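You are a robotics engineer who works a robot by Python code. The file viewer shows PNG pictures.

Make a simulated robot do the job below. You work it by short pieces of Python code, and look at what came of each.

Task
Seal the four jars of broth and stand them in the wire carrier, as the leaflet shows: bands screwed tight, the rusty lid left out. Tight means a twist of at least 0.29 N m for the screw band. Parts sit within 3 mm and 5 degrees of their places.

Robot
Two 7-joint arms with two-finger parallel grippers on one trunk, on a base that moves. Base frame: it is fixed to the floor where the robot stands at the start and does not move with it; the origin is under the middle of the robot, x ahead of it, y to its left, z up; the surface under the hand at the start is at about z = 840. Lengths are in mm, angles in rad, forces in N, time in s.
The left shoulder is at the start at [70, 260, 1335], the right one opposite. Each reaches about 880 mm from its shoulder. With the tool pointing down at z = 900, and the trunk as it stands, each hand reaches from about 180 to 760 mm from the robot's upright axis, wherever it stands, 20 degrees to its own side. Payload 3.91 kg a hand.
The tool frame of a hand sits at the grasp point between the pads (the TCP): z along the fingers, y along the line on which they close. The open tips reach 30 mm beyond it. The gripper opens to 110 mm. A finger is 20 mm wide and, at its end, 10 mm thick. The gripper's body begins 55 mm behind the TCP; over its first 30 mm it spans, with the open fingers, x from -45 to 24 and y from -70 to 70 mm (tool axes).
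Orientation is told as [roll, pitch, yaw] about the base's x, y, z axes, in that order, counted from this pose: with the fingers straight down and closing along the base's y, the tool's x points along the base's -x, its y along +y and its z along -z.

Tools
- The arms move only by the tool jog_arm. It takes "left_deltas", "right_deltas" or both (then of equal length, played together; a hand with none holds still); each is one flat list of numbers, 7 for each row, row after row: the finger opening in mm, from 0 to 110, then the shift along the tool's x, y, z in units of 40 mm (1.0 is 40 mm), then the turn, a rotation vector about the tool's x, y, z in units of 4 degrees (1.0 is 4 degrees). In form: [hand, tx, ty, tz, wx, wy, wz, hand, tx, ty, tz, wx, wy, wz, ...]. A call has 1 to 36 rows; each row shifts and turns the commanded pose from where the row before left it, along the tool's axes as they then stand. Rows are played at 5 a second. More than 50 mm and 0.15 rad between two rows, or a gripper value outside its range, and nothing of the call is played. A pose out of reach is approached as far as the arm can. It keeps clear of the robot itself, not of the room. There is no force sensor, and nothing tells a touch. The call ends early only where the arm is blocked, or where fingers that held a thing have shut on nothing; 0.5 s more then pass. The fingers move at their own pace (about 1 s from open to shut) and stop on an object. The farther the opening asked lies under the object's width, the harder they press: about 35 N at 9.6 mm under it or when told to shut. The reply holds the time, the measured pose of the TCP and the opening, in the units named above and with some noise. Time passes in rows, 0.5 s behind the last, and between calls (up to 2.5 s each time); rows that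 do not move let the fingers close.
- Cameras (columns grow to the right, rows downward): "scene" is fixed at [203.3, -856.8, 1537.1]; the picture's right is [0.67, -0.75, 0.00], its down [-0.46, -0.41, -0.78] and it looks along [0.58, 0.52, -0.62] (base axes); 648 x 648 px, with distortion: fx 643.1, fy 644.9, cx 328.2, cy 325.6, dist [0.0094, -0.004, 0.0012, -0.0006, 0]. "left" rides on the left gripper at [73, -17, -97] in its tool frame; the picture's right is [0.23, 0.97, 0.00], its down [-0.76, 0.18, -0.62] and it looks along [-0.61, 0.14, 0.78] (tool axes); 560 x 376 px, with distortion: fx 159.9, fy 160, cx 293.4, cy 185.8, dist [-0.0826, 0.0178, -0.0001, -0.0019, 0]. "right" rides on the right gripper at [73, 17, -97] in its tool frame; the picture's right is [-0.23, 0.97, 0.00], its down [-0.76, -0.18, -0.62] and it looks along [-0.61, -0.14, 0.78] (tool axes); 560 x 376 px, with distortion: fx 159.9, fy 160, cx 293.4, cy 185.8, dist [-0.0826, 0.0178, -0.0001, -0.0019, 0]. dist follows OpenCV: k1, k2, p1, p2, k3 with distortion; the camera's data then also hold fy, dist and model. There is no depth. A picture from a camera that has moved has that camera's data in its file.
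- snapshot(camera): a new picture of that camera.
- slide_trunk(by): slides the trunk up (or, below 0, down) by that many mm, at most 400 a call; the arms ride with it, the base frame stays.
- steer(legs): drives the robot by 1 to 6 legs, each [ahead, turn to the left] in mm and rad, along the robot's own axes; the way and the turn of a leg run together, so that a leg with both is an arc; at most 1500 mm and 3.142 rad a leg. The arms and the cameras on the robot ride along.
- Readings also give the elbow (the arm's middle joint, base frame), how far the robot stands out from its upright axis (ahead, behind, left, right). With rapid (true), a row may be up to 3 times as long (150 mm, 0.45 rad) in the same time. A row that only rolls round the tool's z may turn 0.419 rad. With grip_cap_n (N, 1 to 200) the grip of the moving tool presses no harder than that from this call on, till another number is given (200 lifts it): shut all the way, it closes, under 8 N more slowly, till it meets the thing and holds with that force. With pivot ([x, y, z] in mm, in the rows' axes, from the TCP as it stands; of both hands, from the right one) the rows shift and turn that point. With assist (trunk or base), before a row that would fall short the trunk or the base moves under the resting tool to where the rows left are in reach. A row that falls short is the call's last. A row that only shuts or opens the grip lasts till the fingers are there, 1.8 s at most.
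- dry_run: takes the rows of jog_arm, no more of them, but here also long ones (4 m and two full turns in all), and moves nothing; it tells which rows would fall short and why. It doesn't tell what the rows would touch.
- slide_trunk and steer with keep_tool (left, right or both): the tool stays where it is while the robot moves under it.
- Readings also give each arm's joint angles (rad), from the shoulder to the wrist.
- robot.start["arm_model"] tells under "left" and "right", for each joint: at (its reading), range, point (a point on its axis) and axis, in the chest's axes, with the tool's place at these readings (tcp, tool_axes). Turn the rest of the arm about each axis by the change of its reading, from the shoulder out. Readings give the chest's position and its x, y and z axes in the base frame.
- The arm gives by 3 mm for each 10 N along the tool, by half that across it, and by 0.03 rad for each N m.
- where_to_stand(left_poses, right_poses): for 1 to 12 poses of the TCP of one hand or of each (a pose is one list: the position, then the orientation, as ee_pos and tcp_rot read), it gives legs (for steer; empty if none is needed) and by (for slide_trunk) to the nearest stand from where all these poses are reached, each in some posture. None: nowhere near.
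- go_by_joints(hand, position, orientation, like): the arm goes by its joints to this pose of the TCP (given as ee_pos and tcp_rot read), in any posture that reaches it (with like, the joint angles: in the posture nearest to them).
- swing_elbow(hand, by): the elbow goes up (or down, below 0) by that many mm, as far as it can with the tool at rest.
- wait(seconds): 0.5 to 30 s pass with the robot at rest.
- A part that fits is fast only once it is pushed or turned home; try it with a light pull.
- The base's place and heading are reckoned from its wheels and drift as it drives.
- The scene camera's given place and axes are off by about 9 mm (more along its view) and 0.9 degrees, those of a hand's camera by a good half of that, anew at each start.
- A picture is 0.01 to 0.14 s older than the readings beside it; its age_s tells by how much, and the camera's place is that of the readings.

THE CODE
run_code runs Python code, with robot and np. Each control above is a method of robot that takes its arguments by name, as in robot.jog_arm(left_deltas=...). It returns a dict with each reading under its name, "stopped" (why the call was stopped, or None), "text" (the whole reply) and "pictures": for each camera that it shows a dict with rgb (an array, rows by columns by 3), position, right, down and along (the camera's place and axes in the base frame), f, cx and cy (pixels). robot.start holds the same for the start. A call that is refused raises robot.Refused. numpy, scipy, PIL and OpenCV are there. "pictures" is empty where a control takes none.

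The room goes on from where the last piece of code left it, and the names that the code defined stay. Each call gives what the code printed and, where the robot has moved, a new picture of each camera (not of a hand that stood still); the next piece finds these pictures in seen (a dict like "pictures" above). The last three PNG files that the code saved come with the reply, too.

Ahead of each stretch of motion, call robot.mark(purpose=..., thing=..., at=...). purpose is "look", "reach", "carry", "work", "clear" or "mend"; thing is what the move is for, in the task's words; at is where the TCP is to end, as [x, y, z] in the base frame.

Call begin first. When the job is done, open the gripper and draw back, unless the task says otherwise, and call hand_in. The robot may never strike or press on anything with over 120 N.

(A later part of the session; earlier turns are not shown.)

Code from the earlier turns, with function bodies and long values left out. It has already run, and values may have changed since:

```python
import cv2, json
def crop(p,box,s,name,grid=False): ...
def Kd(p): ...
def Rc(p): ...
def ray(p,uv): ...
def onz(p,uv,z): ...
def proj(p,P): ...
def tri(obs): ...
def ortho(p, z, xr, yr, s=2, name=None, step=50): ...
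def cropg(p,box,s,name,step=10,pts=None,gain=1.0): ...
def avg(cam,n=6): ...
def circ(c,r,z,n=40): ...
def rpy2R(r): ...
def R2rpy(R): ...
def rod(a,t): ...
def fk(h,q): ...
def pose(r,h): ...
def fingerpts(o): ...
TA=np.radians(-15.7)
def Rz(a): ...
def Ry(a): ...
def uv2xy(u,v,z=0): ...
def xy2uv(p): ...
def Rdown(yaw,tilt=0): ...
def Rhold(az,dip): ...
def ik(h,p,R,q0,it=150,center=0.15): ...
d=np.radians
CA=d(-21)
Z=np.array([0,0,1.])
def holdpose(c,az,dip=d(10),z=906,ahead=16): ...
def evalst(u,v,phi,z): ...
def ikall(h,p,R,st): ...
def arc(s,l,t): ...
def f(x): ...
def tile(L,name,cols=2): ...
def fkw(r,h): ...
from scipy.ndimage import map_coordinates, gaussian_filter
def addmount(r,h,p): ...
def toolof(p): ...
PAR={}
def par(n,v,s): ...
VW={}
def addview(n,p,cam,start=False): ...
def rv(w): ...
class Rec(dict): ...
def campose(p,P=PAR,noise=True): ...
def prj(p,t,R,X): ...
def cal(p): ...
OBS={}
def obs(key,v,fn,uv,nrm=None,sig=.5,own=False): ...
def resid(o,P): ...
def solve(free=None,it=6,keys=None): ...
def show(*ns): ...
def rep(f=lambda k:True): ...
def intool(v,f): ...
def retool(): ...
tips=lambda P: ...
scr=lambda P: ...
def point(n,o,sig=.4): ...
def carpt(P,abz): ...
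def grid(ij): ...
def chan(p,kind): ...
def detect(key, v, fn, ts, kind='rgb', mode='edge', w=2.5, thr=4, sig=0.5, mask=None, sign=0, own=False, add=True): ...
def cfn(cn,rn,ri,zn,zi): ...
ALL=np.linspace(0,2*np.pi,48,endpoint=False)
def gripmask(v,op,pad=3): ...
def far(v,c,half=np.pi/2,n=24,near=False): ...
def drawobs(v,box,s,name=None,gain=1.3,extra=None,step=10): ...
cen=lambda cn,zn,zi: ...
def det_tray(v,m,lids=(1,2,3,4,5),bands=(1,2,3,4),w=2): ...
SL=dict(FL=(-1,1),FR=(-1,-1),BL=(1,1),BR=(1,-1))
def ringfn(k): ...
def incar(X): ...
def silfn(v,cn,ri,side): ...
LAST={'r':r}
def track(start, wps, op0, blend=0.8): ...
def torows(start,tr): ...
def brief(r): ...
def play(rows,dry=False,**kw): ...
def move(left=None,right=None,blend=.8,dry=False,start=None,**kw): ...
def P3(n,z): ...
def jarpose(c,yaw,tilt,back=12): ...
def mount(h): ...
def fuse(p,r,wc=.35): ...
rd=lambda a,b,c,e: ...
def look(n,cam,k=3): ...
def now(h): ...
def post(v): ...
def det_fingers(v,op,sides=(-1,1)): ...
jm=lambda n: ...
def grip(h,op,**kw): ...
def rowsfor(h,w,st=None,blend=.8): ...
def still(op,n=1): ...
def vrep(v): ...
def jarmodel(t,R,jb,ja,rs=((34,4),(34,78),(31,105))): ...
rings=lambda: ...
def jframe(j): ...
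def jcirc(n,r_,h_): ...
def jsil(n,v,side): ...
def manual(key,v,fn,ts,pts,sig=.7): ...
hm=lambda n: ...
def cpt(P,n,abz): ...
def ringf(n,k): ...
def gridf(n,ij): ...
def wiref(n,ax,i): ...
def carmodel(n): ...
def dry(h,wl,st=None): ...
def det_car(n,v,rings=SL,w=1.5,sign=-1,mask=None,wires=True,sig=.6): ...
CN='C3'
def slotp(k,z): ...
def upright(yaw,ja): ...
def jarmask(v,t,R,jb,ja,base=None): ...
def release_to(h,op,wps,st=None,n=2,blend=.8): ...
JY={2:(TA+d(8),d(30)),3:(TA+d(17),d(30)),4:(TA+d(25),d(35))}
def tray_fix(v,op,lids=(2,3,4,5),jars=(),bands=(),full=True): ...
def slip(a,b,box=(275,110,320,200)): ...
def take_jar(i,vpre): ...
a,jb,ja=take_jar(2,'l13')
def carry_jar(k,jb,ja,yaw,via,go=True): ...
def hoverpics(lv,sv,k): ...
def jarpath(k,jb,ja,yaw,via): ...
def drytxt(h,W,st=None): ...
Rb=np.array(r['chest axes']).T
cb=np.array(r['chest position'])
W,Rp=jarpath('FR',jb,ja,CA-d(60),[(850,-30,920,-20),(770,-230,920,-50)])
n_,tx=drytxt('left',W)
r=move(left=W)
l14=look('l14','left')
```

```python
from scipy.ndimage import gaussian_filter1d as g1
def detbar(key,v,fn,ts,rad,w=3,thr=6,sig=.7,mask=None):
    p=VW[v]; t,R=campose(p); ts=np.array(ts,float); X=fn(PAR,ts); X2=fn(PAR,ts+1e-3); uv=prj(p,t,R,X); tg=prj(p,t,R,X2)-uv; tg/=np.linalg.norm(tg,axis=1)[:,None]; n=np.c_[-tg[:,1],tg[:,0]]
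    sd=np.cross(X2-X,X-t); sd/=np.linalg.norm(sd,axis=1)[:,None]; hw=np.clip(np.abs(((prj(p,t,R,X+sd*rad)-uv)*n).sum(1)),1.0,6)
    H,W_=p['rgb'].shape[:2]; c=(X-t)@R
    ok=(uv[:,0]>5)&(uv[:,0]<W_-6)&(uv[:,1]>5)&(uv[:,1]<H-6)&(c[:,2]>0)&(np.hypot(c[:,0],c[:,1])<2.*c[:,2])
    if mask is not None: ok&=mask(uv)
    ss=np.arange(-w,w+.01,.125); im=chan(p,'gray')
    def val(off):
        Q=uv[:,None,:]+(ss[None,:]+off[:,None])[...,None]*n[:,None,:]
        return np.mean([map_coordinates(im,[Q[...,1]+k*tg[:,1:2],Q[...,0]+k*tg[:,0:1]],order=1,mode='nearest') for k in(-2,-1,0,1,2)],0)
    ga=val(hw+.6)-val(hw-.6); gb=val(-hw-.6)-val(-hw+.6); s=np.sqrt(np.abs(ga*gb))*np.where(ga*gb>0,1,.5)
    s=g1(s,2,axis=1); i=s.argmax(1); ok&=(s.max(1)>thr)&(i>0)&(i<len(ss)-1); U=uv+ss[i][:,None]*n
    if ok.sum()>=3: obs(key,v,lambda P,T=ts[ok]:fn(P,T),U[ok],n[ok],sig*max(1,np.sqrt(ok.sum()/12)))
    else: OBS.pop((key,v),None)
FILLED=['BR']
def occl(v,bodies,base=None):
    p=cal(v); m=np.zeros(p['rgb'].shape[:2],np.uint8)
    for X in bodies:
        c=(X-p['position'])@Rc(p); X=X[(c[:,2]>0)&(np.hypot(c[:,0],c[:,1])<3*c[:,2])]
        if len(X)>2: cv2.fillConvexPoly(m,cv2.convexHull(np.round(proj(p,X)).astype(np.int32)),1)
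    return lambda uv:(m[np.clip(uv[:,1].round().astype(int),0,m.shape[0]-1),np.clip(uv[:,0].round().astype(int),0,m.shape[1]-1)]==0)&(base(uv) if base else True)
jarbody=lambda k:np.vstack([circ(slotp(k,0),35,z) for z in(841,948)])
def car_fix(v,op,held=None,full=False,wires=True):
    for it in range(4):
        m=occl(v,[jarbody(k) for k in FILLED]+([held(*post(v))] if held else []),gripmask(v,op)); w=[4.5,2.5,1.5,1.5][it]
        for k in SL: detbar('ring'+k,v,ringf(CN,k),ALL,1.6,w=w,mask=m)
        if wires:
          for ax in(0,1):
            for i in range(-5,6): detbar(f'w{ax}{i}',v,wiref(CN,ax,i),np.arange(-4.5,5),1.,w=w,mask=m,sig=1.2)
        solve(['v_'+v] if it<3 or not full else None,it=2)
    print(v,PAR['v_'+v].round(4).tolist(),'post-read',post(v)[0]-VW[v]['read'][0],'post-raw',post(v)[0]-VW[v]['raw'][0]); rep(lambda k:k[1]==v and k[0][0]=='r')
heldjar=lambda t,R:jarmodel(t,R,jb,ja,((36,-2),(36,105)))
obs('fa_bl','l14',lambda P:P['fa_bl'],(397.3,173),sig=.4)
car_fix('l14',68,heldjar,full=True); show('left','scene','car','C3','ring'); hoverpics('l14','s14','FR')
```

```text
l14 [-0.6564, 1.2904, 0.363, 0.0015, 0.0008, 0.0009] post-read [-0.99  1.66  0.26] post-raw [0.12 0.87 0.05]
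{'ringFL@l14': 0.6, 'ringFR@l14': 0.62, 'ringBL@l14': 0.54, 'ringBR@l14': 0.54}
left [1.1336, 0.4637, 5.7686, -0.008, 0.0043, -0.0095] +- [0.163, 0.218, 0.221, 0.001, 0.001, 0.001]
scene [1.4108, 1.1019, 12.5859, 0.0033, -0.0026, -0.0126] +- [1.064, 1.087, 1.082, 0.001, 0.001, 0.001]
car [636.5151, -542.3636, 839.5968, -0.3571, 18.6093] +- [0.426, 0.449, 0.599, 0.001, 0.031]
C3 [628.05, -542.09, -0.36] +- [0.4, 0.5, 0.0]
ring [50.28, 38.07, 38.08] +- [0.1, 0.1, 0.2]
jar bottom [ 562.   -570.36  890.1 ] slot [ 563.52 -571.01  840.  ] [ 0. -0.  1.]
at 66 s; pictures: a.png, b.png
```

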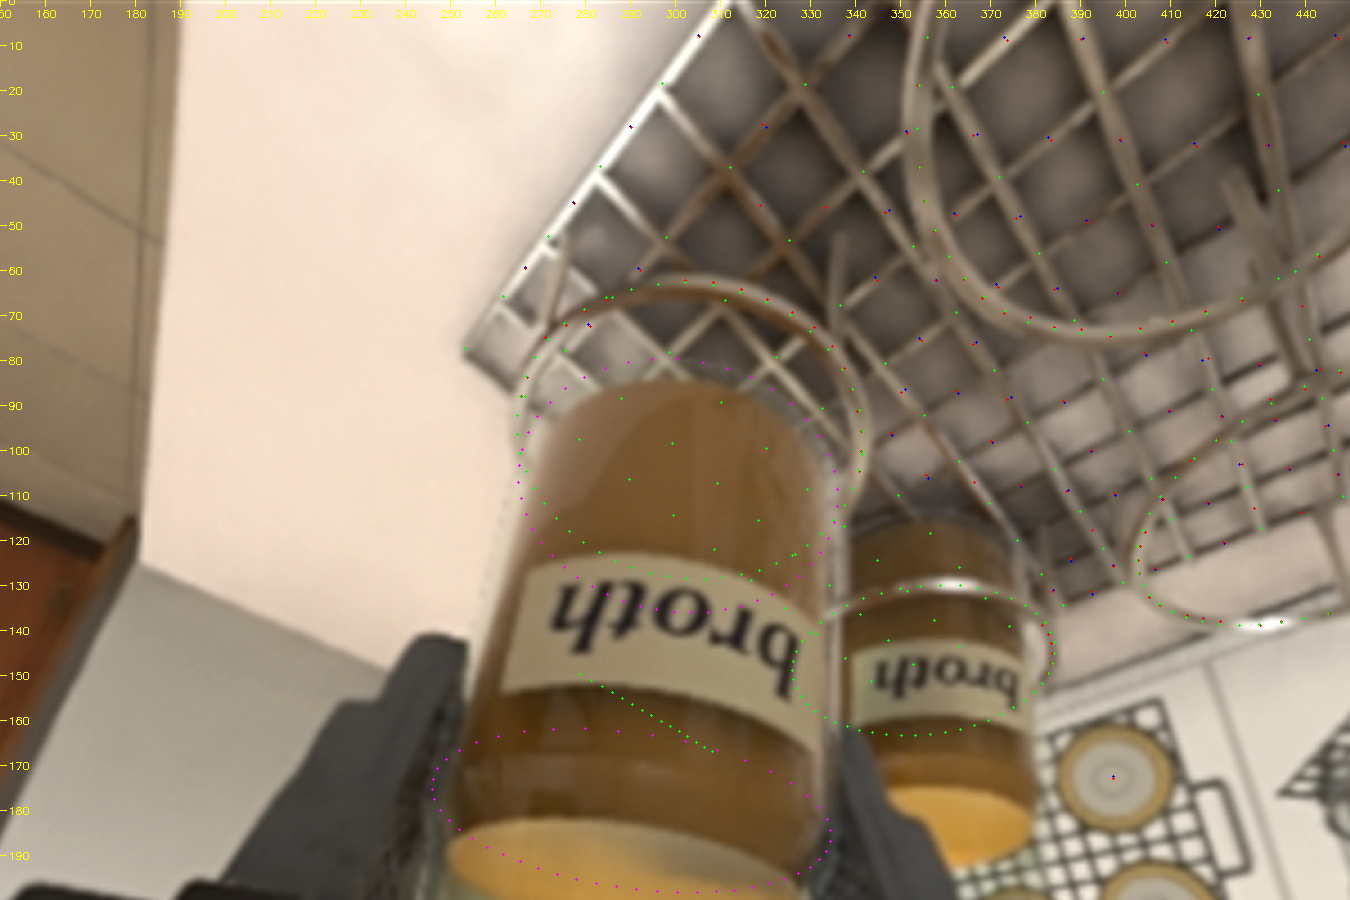

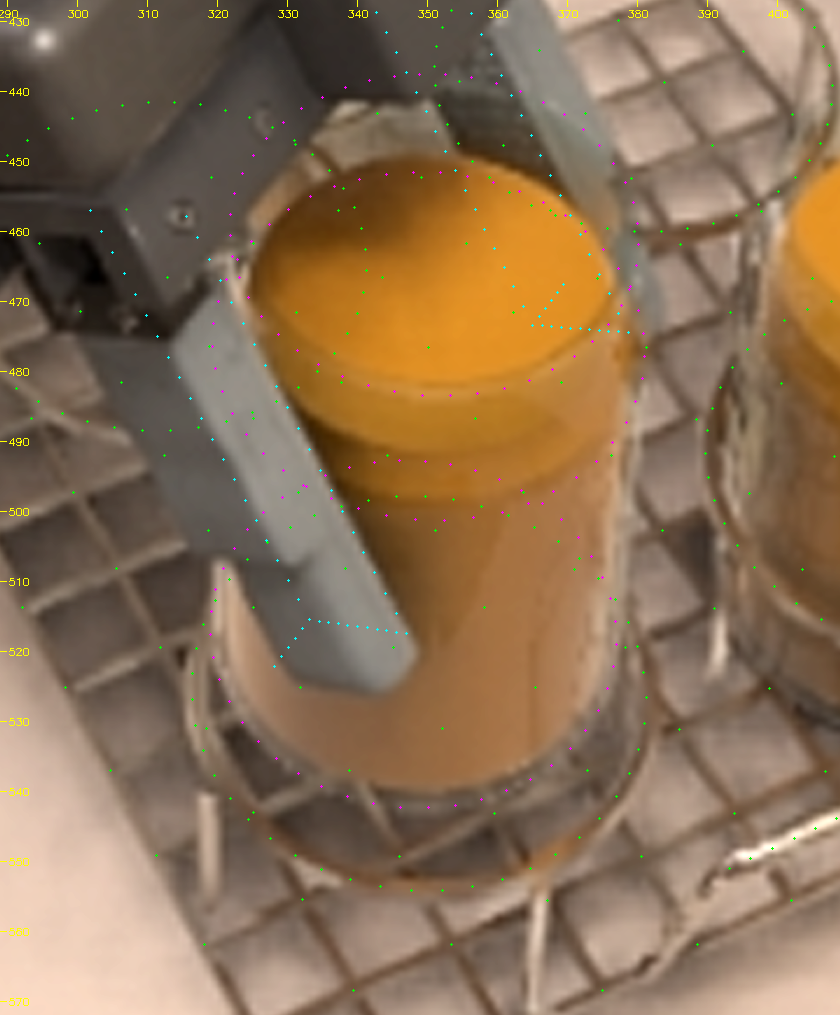

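```python
def lower_jar(k,v,zb=841):
    W=[dict(p=slotp(k,884)-Rp@jb,R=Rp,v=20),dict(p=slotp(k,846)-Rp@jb,v=60),dict(p=slotp(k,zb)-Rp@jb,v=15)]
    move(left=W,start={'left':post(v)},blend=.6)
    lv,sv='ld'+k,'sd'+k; look(lv,'left'); look(sv,'scene'); car_fix(lv,68,heldjar)
    t,R=post(lv); print('jar bottom',t+R@jb,'slot',slotp(k,840),R@ja)
    ex=[carmodel(CN),jarmodel(t,R,jb,ja,((33.5,2),(33.5,78),(31,104)))]; c=proj(cal(sv),slotp(k,890))[0].astype(int)
    tile([cropg(VW[lv],(215,55,375,230),4,None,gain=1.3),drawobs(sv,(c[0]-55,c[1]-70,c[0]+55,c[1]+60),5.4,None,extra=ex)],'a.png')
lower_jar('FR','l14')
```

```text
t 67.7 stopped None chest z 1235.7
  left [561.7, -567.1, 920.7] [0.002, -0.528, -1.421] op 67.5 q [1.611, 0.087, -1.93, 1.899, -0.873, -0.489, 2.402]
  right [435.8, -855.4, 999.7] [0.003, 0.002, 2.515] op 86.4 q [2.005, 0.747, -2.211, 1.77, -1.183, 0.241, -0.538]
  err left [-0.56 -1.85  2.44] [-0.0018, -0.0031, -0.0057] reading-cam [ 0.16 -0.35  0.33]
ldFR [0.6932, 1.7702, 0.0587, -0.0008, 0.0001, -0.0001] post-read [1.02 1.81 0.51] post-raw [ 0.06  1.58 -0.54]
{'ringFL@ldFR': 0.67, 'ringFR@ldFR': 0.66, 'ringBL@ldFR': 0.56, 'ringBR@ldFR': 0.95}
jar bottom [ 563.85 -571.34  843.6 ] slot [ 563.52 -571.01  840.  ] [-0.  0.  1.]
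at 68 s; pictures: scene, left, a.png
```

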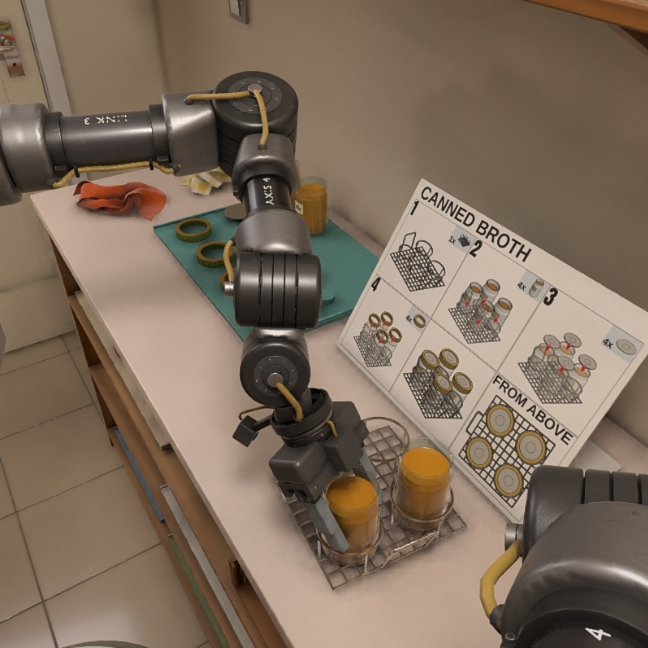

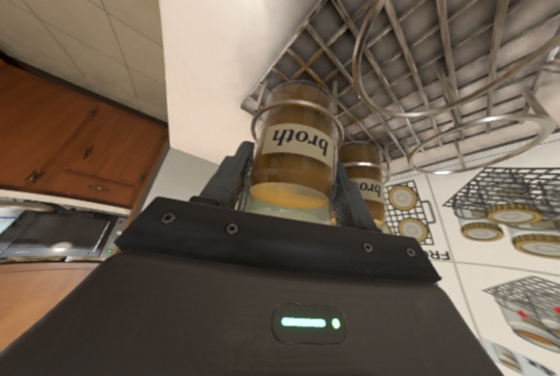

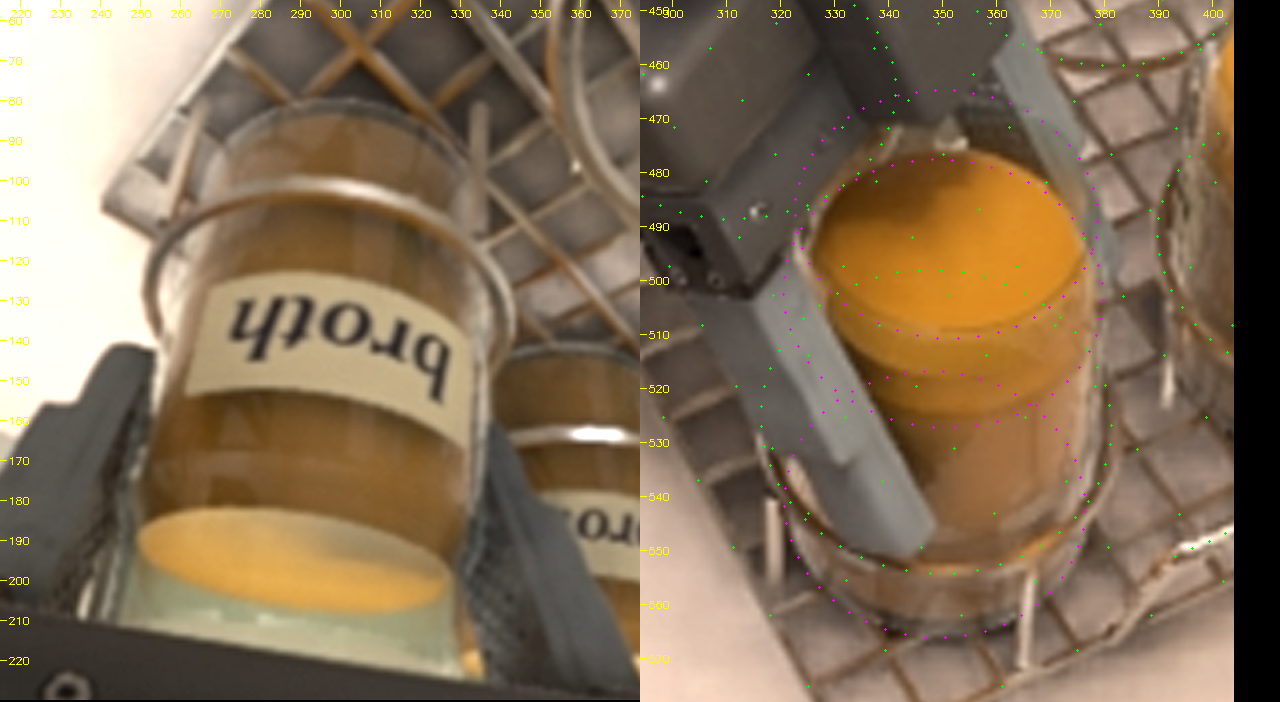

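```python
NM={1:'first',2:'second',3:'third',4:'fourth'}
def to_jar(i,k_prev):
    t,R=now('left'); robot.mark(purpose='clear',thing=f'{NM[i-1]} jar of broth',at=(t-R[:,2]*75).tolist())
    play({'left':still(82,2)}); FILLED.append(k_prev)
    t,R=now('left'); g,Rg=jarpose(P3(f'J{i}',914),*JY[i]); pre=g-Rg[:,2]*65
    W=[dict(p=t-R[:,2]*75,v=140),dict(p=uv2xy(845,-40,1000),R=Rdown(TA-d(20),d(30)),op=86),dict(p=pre-Rg[:,2]*18,R=Rg),dict(p=pre,v=90)]
    n_,tx=drytxt('left',W); print(n_,tx); assert 'every' in tx
    robot.mark(purpose='reach',thing=f'{NM[i]} jar of broth',at=g.tolist()); move(left=W)
    v=f'lp{i}'; look(v,'left'); look(f'sp{i}','scene'); tray_fix(v,86,jars=range(i,5)); show(f'J{i}')
    drawobs(v,(100,0,560,230),3,'a.png',gain=1.5,extra=[np.vstack(jm(f'J{i}'))])
to_jar(3,'FR')
```

```text
t 69.3 stopped None chest z 1235.6
  left [564.7, -564.8, 918.2] [0.002, -0.528, -1.421] op 81.6 q [1.606, 0.091, -1.934, 1.895, -0.869, -0.492, 2.395]
  right [435.8, -855.5, 999.6] [0.003, 0.002, 2.515] op 86.4 q [2.007, 0.747, -2.211, 1.77, -1.183, 0.241, -0.538]
24 every row is in reach
t 74.5 stopped None chest z 1238.2
  left [1037.1, -23.6, 977.5] [0.001, -0.52, 0.018] op 85.5 q [1.815, 1.126, -2.112, 1.272, -0.908, -0.161, 2.304]
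  right [435.9, -855.2, 999.8] [0.005, 0.002, 2.517] op 86.4 q [1.998, 0.747, -2.213, 1.768, -1.178, 0.236, -0.538]
  err left [-0.44  1.   -2.89] [0.0018, 0.0031, -0.004] reading-cam [0.09 0.01 0.29]
lp3 [-0.8705, -0.7856, -1.1508, -0.0014, 0.0007, 0.0002] post-read [-0.97 -0.84 -0.95] post-raw [-0.78 -0.8  -1.79]
{'L3@lp3': 0.3, 'L4@lp3': 0.2, 'L4n@lp3': 0.14, 'L5@lp3': 0.22, 'L5n@lp3': 0.21, 'J3t@lp3': 0.28}
J3 [1075.97, -23.93] +- [0.7, 0.6]
at 75 s; pictures: scene, left, a.png
```

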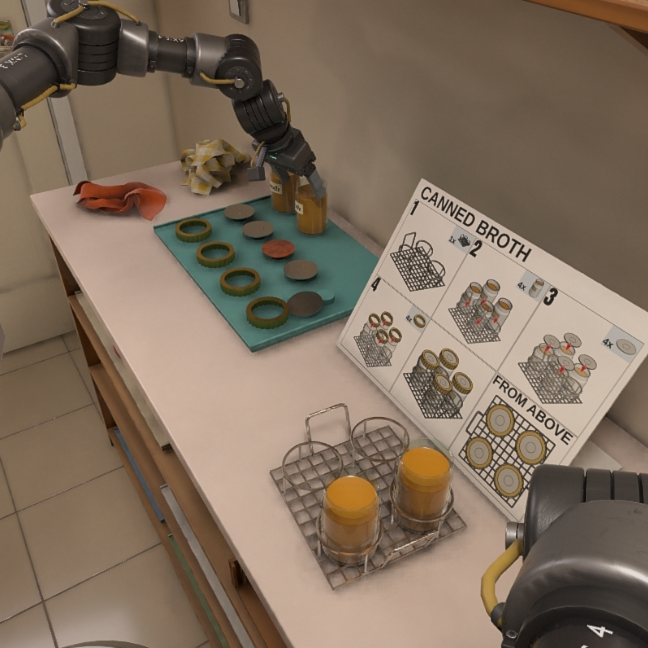

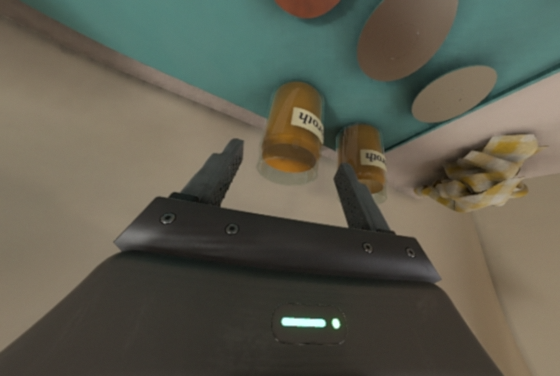

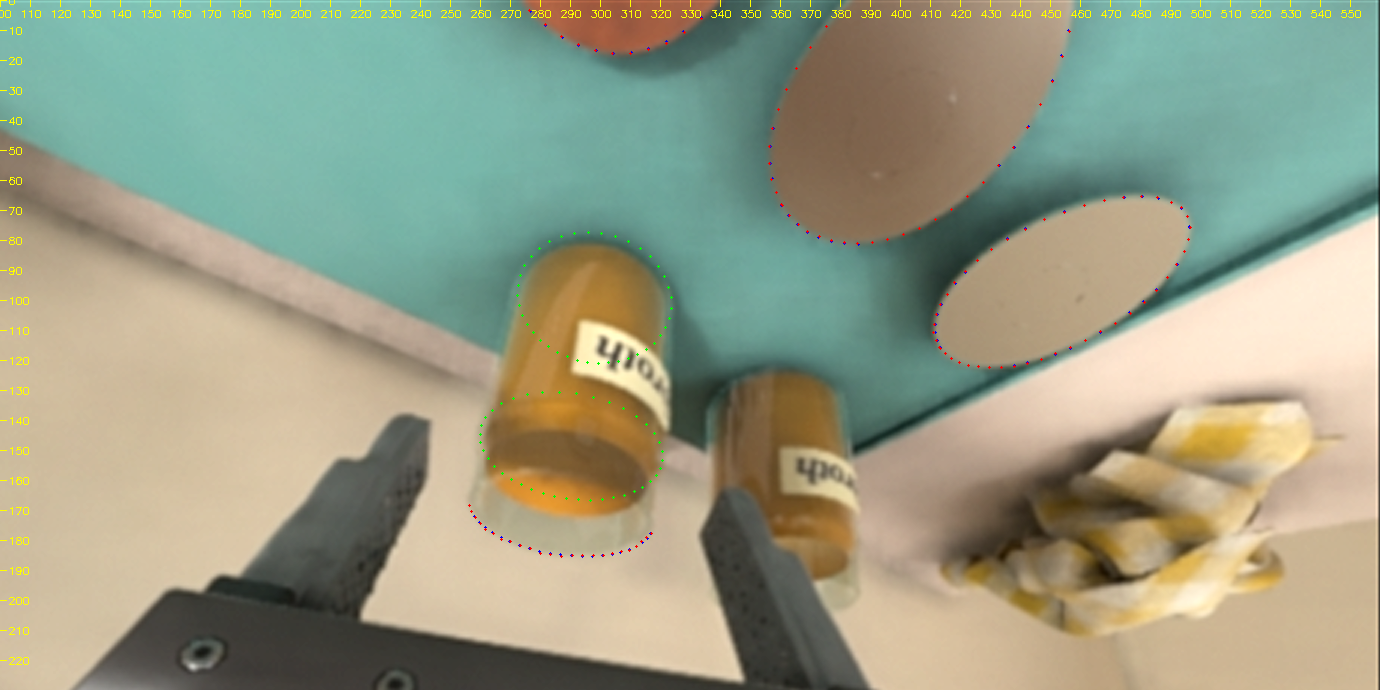

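```python
def fetch_jar(i,k,yaw,via):
    global a,jb,ja,Rp
    a,jb,ja=take_jar(i,f'lp{i}')
    W,Rp=jarpath(k,jb,ja,yaw,via)
    robot.mark(purpose='carry',thing=f'{NM[i]} jar of broth',at=(slotp(k,842)-Rp@jb).tolist())
    t,R=now('left'); move(left=[dict(p=t+Z*45,v=80)],blend=.6)
    b=look(f'lu{i}','left'); s_=slip(a,b); print(s_); assert abs(s_[0])+abs(s_[1])<=1 and s_[2]>.8
    n_,tx=drytxt('left',W); print(n_,tx); assert 'every' in tx
    move(left=W)
    lv,sv='lh'+k,'sh'+k; look(lv,'left'); look(sv,'scene'); print(slip(a,VW[lv]))
    PAR['v_'+lv][:3]=[-.3,1.2,0]; car_fix(lv,68,heldjar); hoverpics(lv,sv,k)
fetch_jar(3,'BL',CA-d(52),[(850,-30,920,-20)])
```

```text
t 78.2 stopped None chest z 1238.2
  left [1070.9, -24.8, 924.5] [-0.005, -0.523, 0.03] op 67.3 q [1.628, 1.014, -2.096, 1.019, -0.756, -0.054, 2.258]
  right [436.1, -855.2, 999.7] [0.005, 0.002, 2.515] op 86.4 q [1.998, 0.747, -2.213, 1.768, -1.178, 0.236, -0.538]
lg3 [-0.8028, 0.262, -0.7993, -0.0005, 0.0006, 0.0003] post-read [-0.23  0.67 -1.05] post-raw [-1.96 -0.48 -0.54]
{'L4@lg3': 0.16, 'L4n@lg3': 0.26, 'L5@lg3': 0.46, 'L5n@lg3': 0.16}
in hand [33.87  0.38 69.3 ] [-0.5  -0.   -0.87]
t 79.9 stopped None chest z 1236.9
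  left [1070.3, -24.9, 970.3] [-0.007, -0.522, 0.033] op 67.3 q [1.759, 1.033, -2.126, 1.07, -0.852, -0.052, 2.258]
  right [437.6, -854.5, 1001.1] [0.005, 0.002, 2.517] op 86.4 q [2.0, 0.747, -2.213, 1.768, -1.18, 0.237, -0.538]
  err left [-0.96 -0.28  1.23] [-0.0005, 0.0017, 0.0013] reading-cam [ 0.35 -0.22  0.1 ]
(0, 0, 0.99)
23 every row is in reach
t 84.6 stopped None chest z 1238.5
  left [690.4, -507.7, 965.4] [0.007, -0.522, -1.277] op 67.3 q [1.709, 0.379, -1.934, 1.897, -0.855, -0.344, 2.292]
  right [437.3, -855.0, 1000.7] [0.005, 0.002, 2.517] op 86.4 q [1.998, 0.747, -2.213, 1.768, -1.178, 0.236, -0.538]
  err left [-0.71  0.73 -0.94] [0.0025, -0.0075, 0.0008] reading-cam [0.21 0.07 0.59]
(0, 0, 0.96)
lhBL [0.3195, 1.9051, -1.2208, 0.0008, -0.0004, 0.0008] post-read [ 0.31  2.06 -0.66] post-raw [ 0.61  1.82 -2.41]
{'ringFL@lhBL': 0.59, 'ringFR@lhBL': 0.6, 'ringBL@lhBL': 0.52, 'ringBR@lhBL': 0.33}
jar bottom [ 692.87 -510.46  887.79] slot [ 692.56 -513.42  840.  ] [-0.01 -0.    1.  ]
at 85 s; pictures: scene, left, a.png, b.png
```

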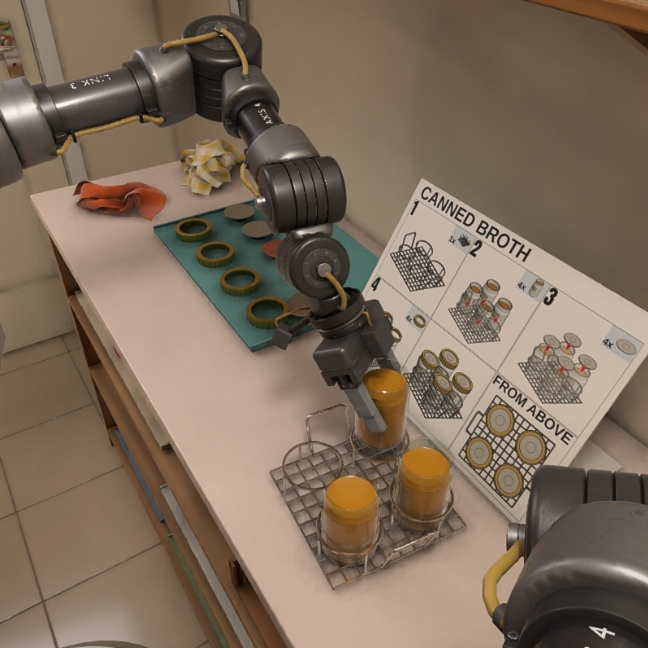

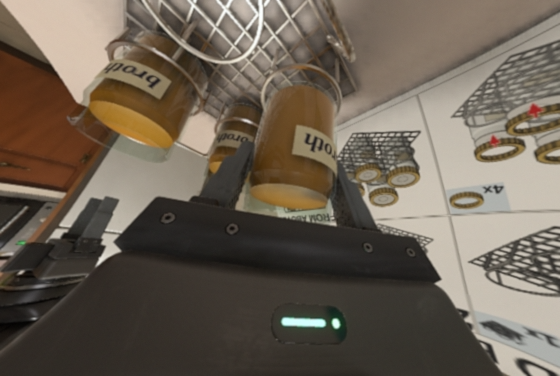

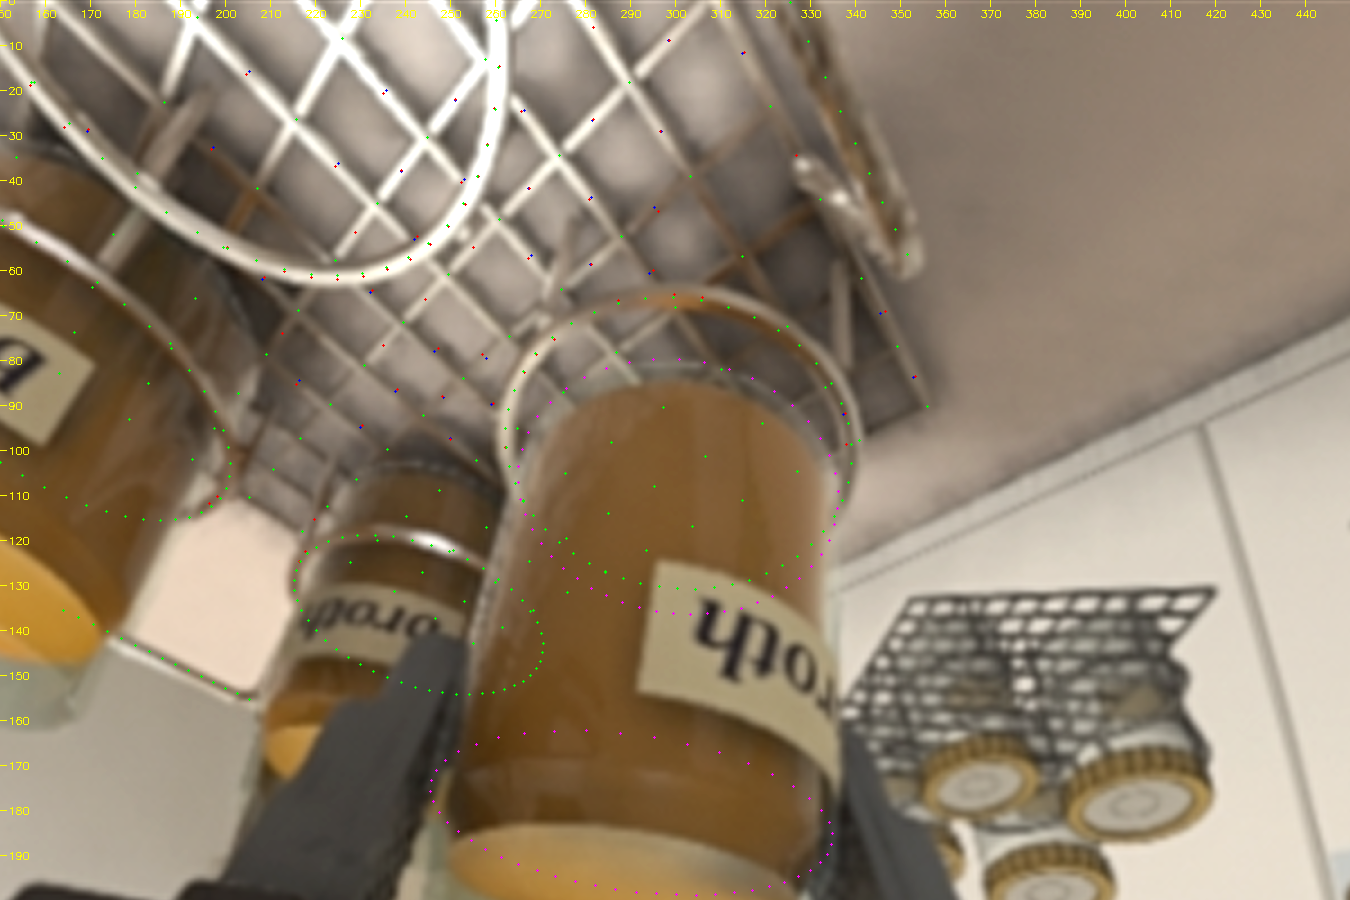

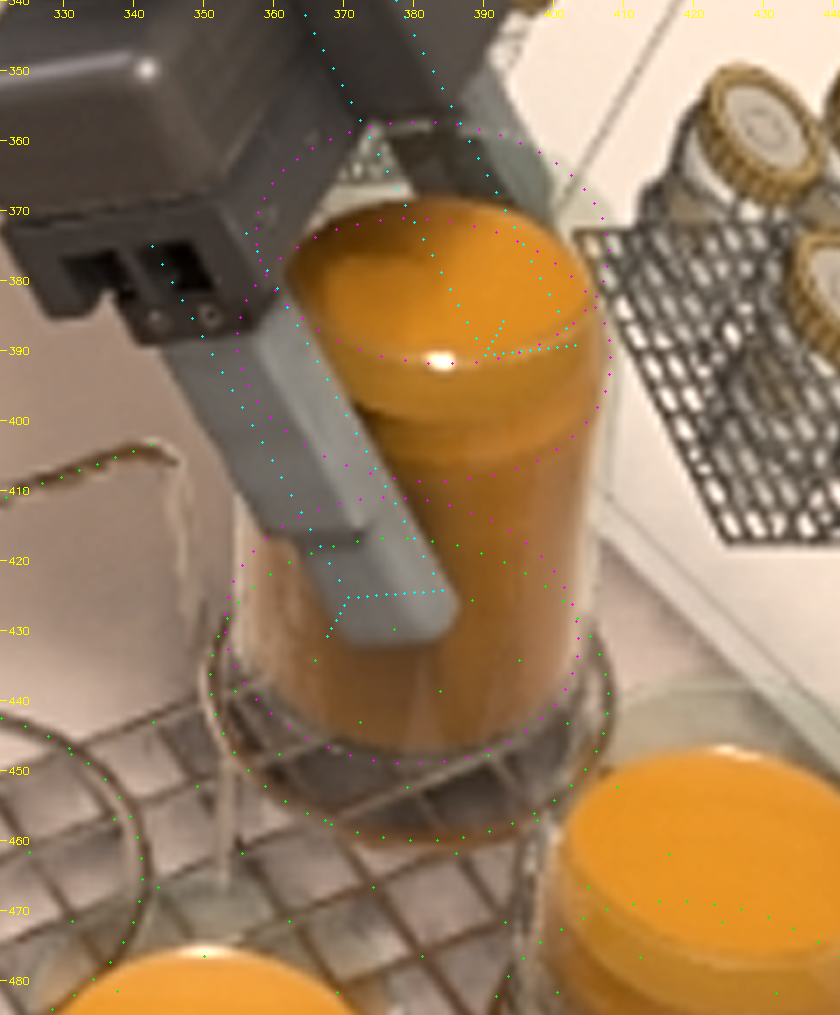

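```python
jb=jb+np.array([-.5,0,.3])
def lower_jar(k,v,zb=842):
    W=[dict(p=slotp(k,885)-Rp@jb,R=Rp,v=14),dict(p=slotp(k,847)-Rp@jb,v=60),dict(p=slotp(k,zb)-Rp@jb,v=15)]
    move(left=W,start={'left':post(v)},blend=.6)
    lv,sv='ld'+k,'sd'+k; look(lv,'left'); look(sv,'scene'); PAR['v_'+lv][:3]=[.3,1.5,0]; car_fix(lv,68,heldjar)
    t,R=post(lv); print('jar bottom',t+R@jb,'slot',slotp(k,840),R@ja)
    ex=[carmodel(CN),jarmodel(t,R,jb,ja,((33.5,2),(33.5,78),(31,104)))]; c=proj(cal(sv),slotp(k,890))[0].astype(int)
    tile([cropg(VW[lv],(215,55,375,230),4,None,gain=1.3),drawobs(sv,(c[0]-55,c[1]-70,c[0]+55,c[1]+60),5.4,None,extra=ex)],'a.png')
lower_jar('BL','lhBL')
```

```text
t 86.7 stopped None chest z 1238.6
  left [690.2, -509.4, 920.6] [-0.003, -0.526, -1.271] op 67.3 q [1.618, 0.37, -1.97, 1.84, -0.773, -0.394, 2.213]
  right [436.9, -854.9, 999.7] [0.005, 0.002, 2.515] op 86.4 q [1.998, 0.747, -2.213, 1.768, -1.178, 0.236, -0.538]
  err left [-0.33 -1.64  1.8 ] [-0.0031, 0.001, 0.0015] reading-cam [ 0.18 -0.28  0.08]
ldBL [0.1367, 1.7951, -0.366, -0.0002, -0.0008, 0.0007] post-read [ 0.54  1.79 -0.16] post-raw [-0.32  1.87 -0.61]
{'ringFL@ldBL': 0.63, 'ringFR@ldBL': 0.46, 'ringBL@ldBL': 0.41, 'ringBR@ldBL': 0.3}
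jar bottom [ 692.45 -513.48  843.5 ] slot [ 692.56 -513.42  840.  ] [0. 0. 1.]
at 87 s; pictures: scene, left, a.png
```

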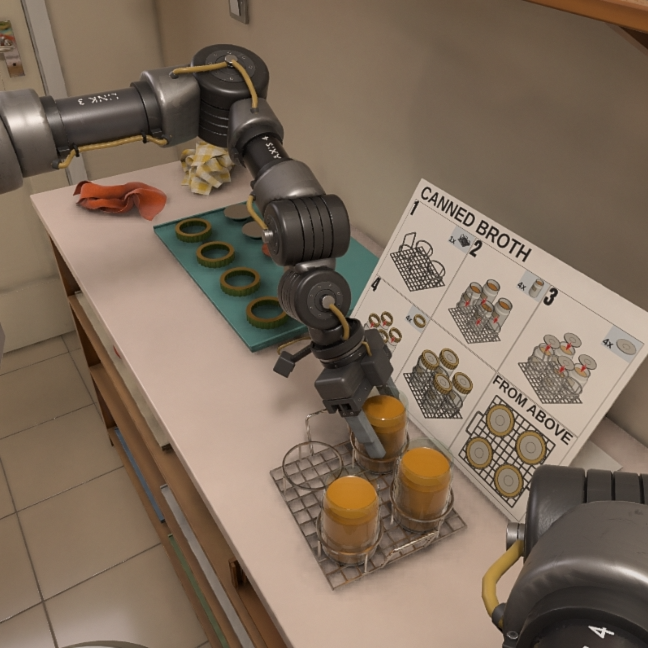

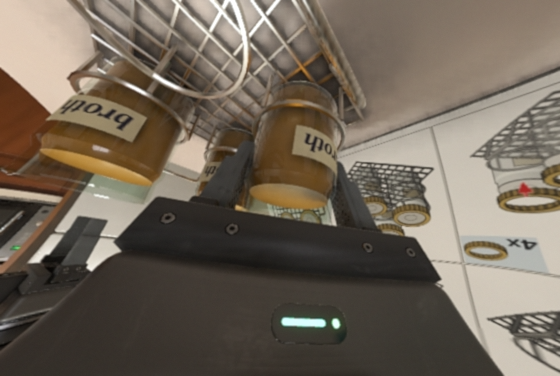

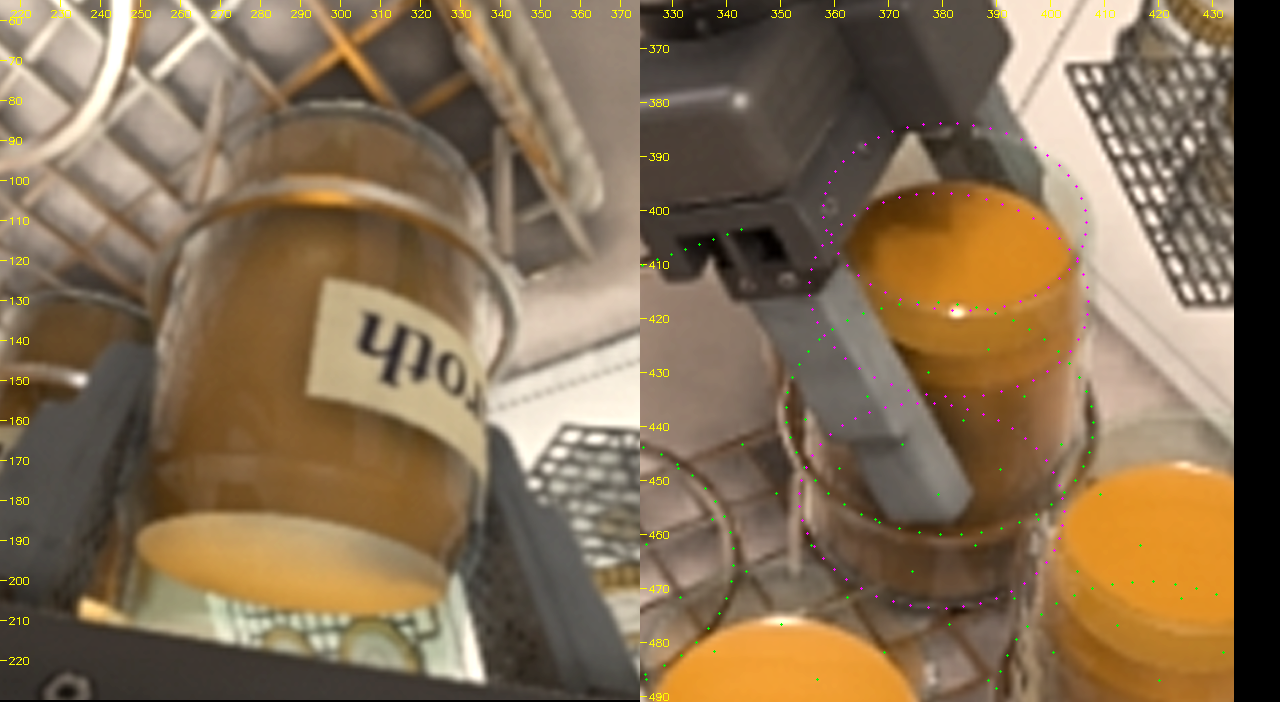

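```python
JY[4]=(TA+d(25),d(32))
to_jar(4,'BL')
g,Rg=jarpose(P3('J4',914),*JY[4]); print(drytxt('left',[dict(p=g,R=Rg),dict(p=g+Z*45)]))
```

```text
t 88.0 stopped None chest z 1238.5
  left [691.3, -510.2, 919.8] [-0.005, -0.525, -1.273] op 82.4 q [1.614, 0.372, -1.97, 1.836, -0.77, -0.393, 2.206]
  right [436.6, -854.9, 999.6] [0.003, 0.002, 2.515] op 86.4 q [1.998, 0.747, -2.213, 1.768, -1.178, 0.236, -0.538]
23 every row is in reach
t 92.9 stopped None chest z 1238.4
  left [1065.9, 77.7, 977.9] [0.003, -0.558, 0.157] op 86.3 q [1.777, 1.175, -2.112, 1.026, -0.852, -0.075, 2.192]
  right [436.7, -854.5, 1000.0] [0.005, 0.002, 2.515] op 86.4 q [1.998, 0.747, -2.213, 1.768, -1.178, 0.236, -0.538]
  err left [ 1.75  1.01 -0.81] [0.0035, 0.0014, -0.0039] reading-cam [0.57 0.24 0.34]
lp4 [-1.0499, -0.1463, -0.762, -0.001, 0.0005, 0.0011] post-read [-0.77 -0.26 -0.26] post-raw [-1.72  0.27 -1.93]
{'L5@lp4': 0.15, 'L5n@lp4': 0.16, 'J4t@lp4': 0.4}
J4 [1105.03, 82.32] +- [0.7, 0.6]
(7, 'every row is in reach')
at 93 s; pictures: scene, left, a.png
```

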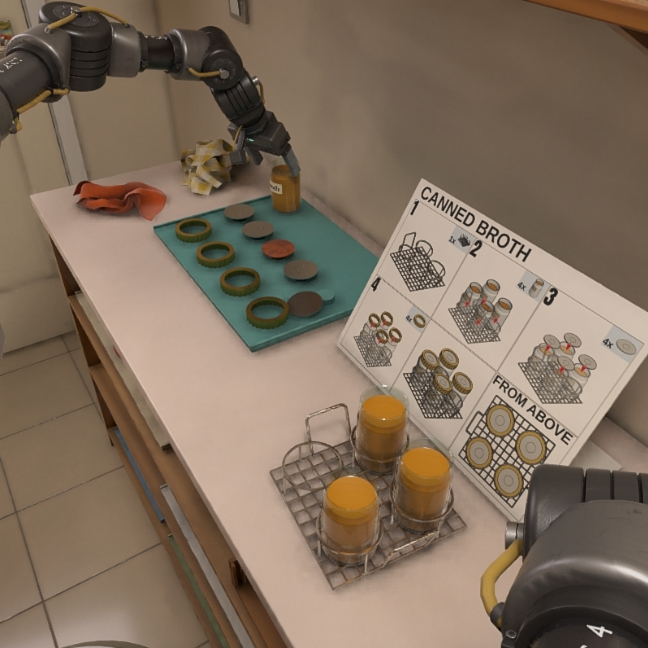

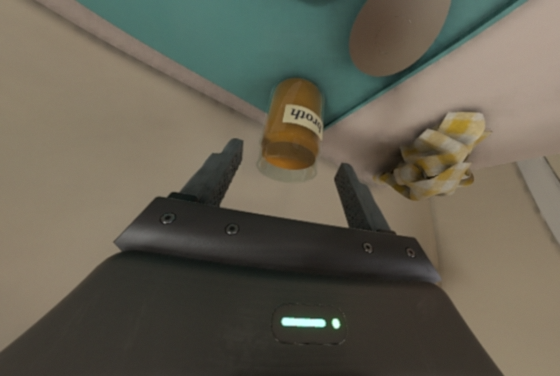

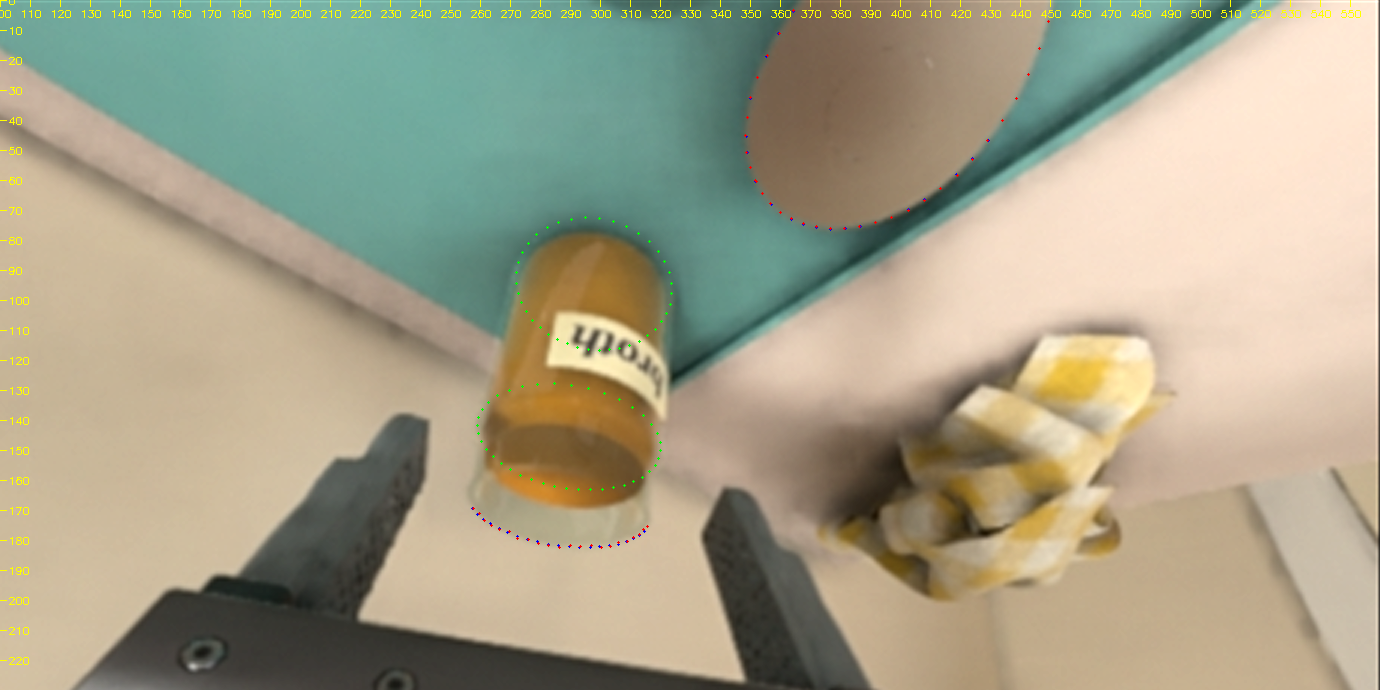

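```python
fetch_jar(4,'FL',CA-d(66),[(835,-10,920,-28),(725,-200,920,-62)])
```

```text
t 96.2 stopped None chest z 1237.3
  left [1100.4, 79.0, 925.6] [0.002, -0.559, 0.164] op 67.8 q [1.538, 1.012, -2.091, 0.679, -0.698, 0.11, 2.176]
  right [436.6, -854.7, 999.8] [0.005, 0.002, 2.515] op 86.4 q [1.998, 0.747, -2.213, 1.768, -1.178, 0.236, -0.538]
lg4 [-0.5946, 0.5769, -1.1548, -0.0005, -0.0001, 0.0002] post-read [-0.93  0.76 -0.99] post-raw [ 0.01  0.23 -1.5 ]
{'L5@lg4': 0.2, 'L5n@lg4': 0.17}
in hand [36.45  1.5  69.34] [-0.53  0.   -0.85]
t 98.2 stopped None chest z 1240.6
  left [1098.9, 80.1, 969.9] [0.001, -0.556, 0.165] op 67.8 q [1.681, 1.045, -2.138, 0.754, -0.784, 0.087, 2.162]
  right [437.3, -854.4, 999.9] [0.005, 0.002, 2.515] op 86.4 q [1.997, 0.747, -2.213, 1.768, -1.176, 0.234, -0.538]
  err left [-1.12  1.01 -0.33] [-0.0005, 0.0021, 0.0008] reading-cam [ 0.35 -0.09  0.43]
(0, 0, 0.99)
26 every row is in reach
t 103.7 stopped None chest z 1239.6
  left [596.2, -472.0, 969.4] [-0.001, -0.556, -1.523] op 67.8 q [1.684, 0.41, -1.901, 2.197, -0.853, -0.461, 2.25]
  right [437.0, -854.8, 999.7] [0.005, 0.002, 2.515] op 86.4 q [1.998, 0.747, -2.213, 1.768, -1.178, 0.234, -0.538]
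  err left [-2.54  0.3   1.2 ] [0.002, 0.0002, -0.0057] reading-cam [-0.05  0.01 -0.06]
(0, 0, 0.94)
lhFL [0.6801, 1.212, 1.0508, -0.0001, -0.0015, 0.0024] post-read [1.   1.26 1.01] post-raw [1.02 1.25 1.24]
{'ringFL@lhFL': 0.58, 'ringFR@lhFL': 0.32, 'ringBL@lhFL': 0.97}
jar bottom [ 597.59 -476.48  892.28] slot [ 599.05 -478.19  840.  ] [-0. -0.  1.]
at 104 s; pictures: scene, left, a.png, b.png
```

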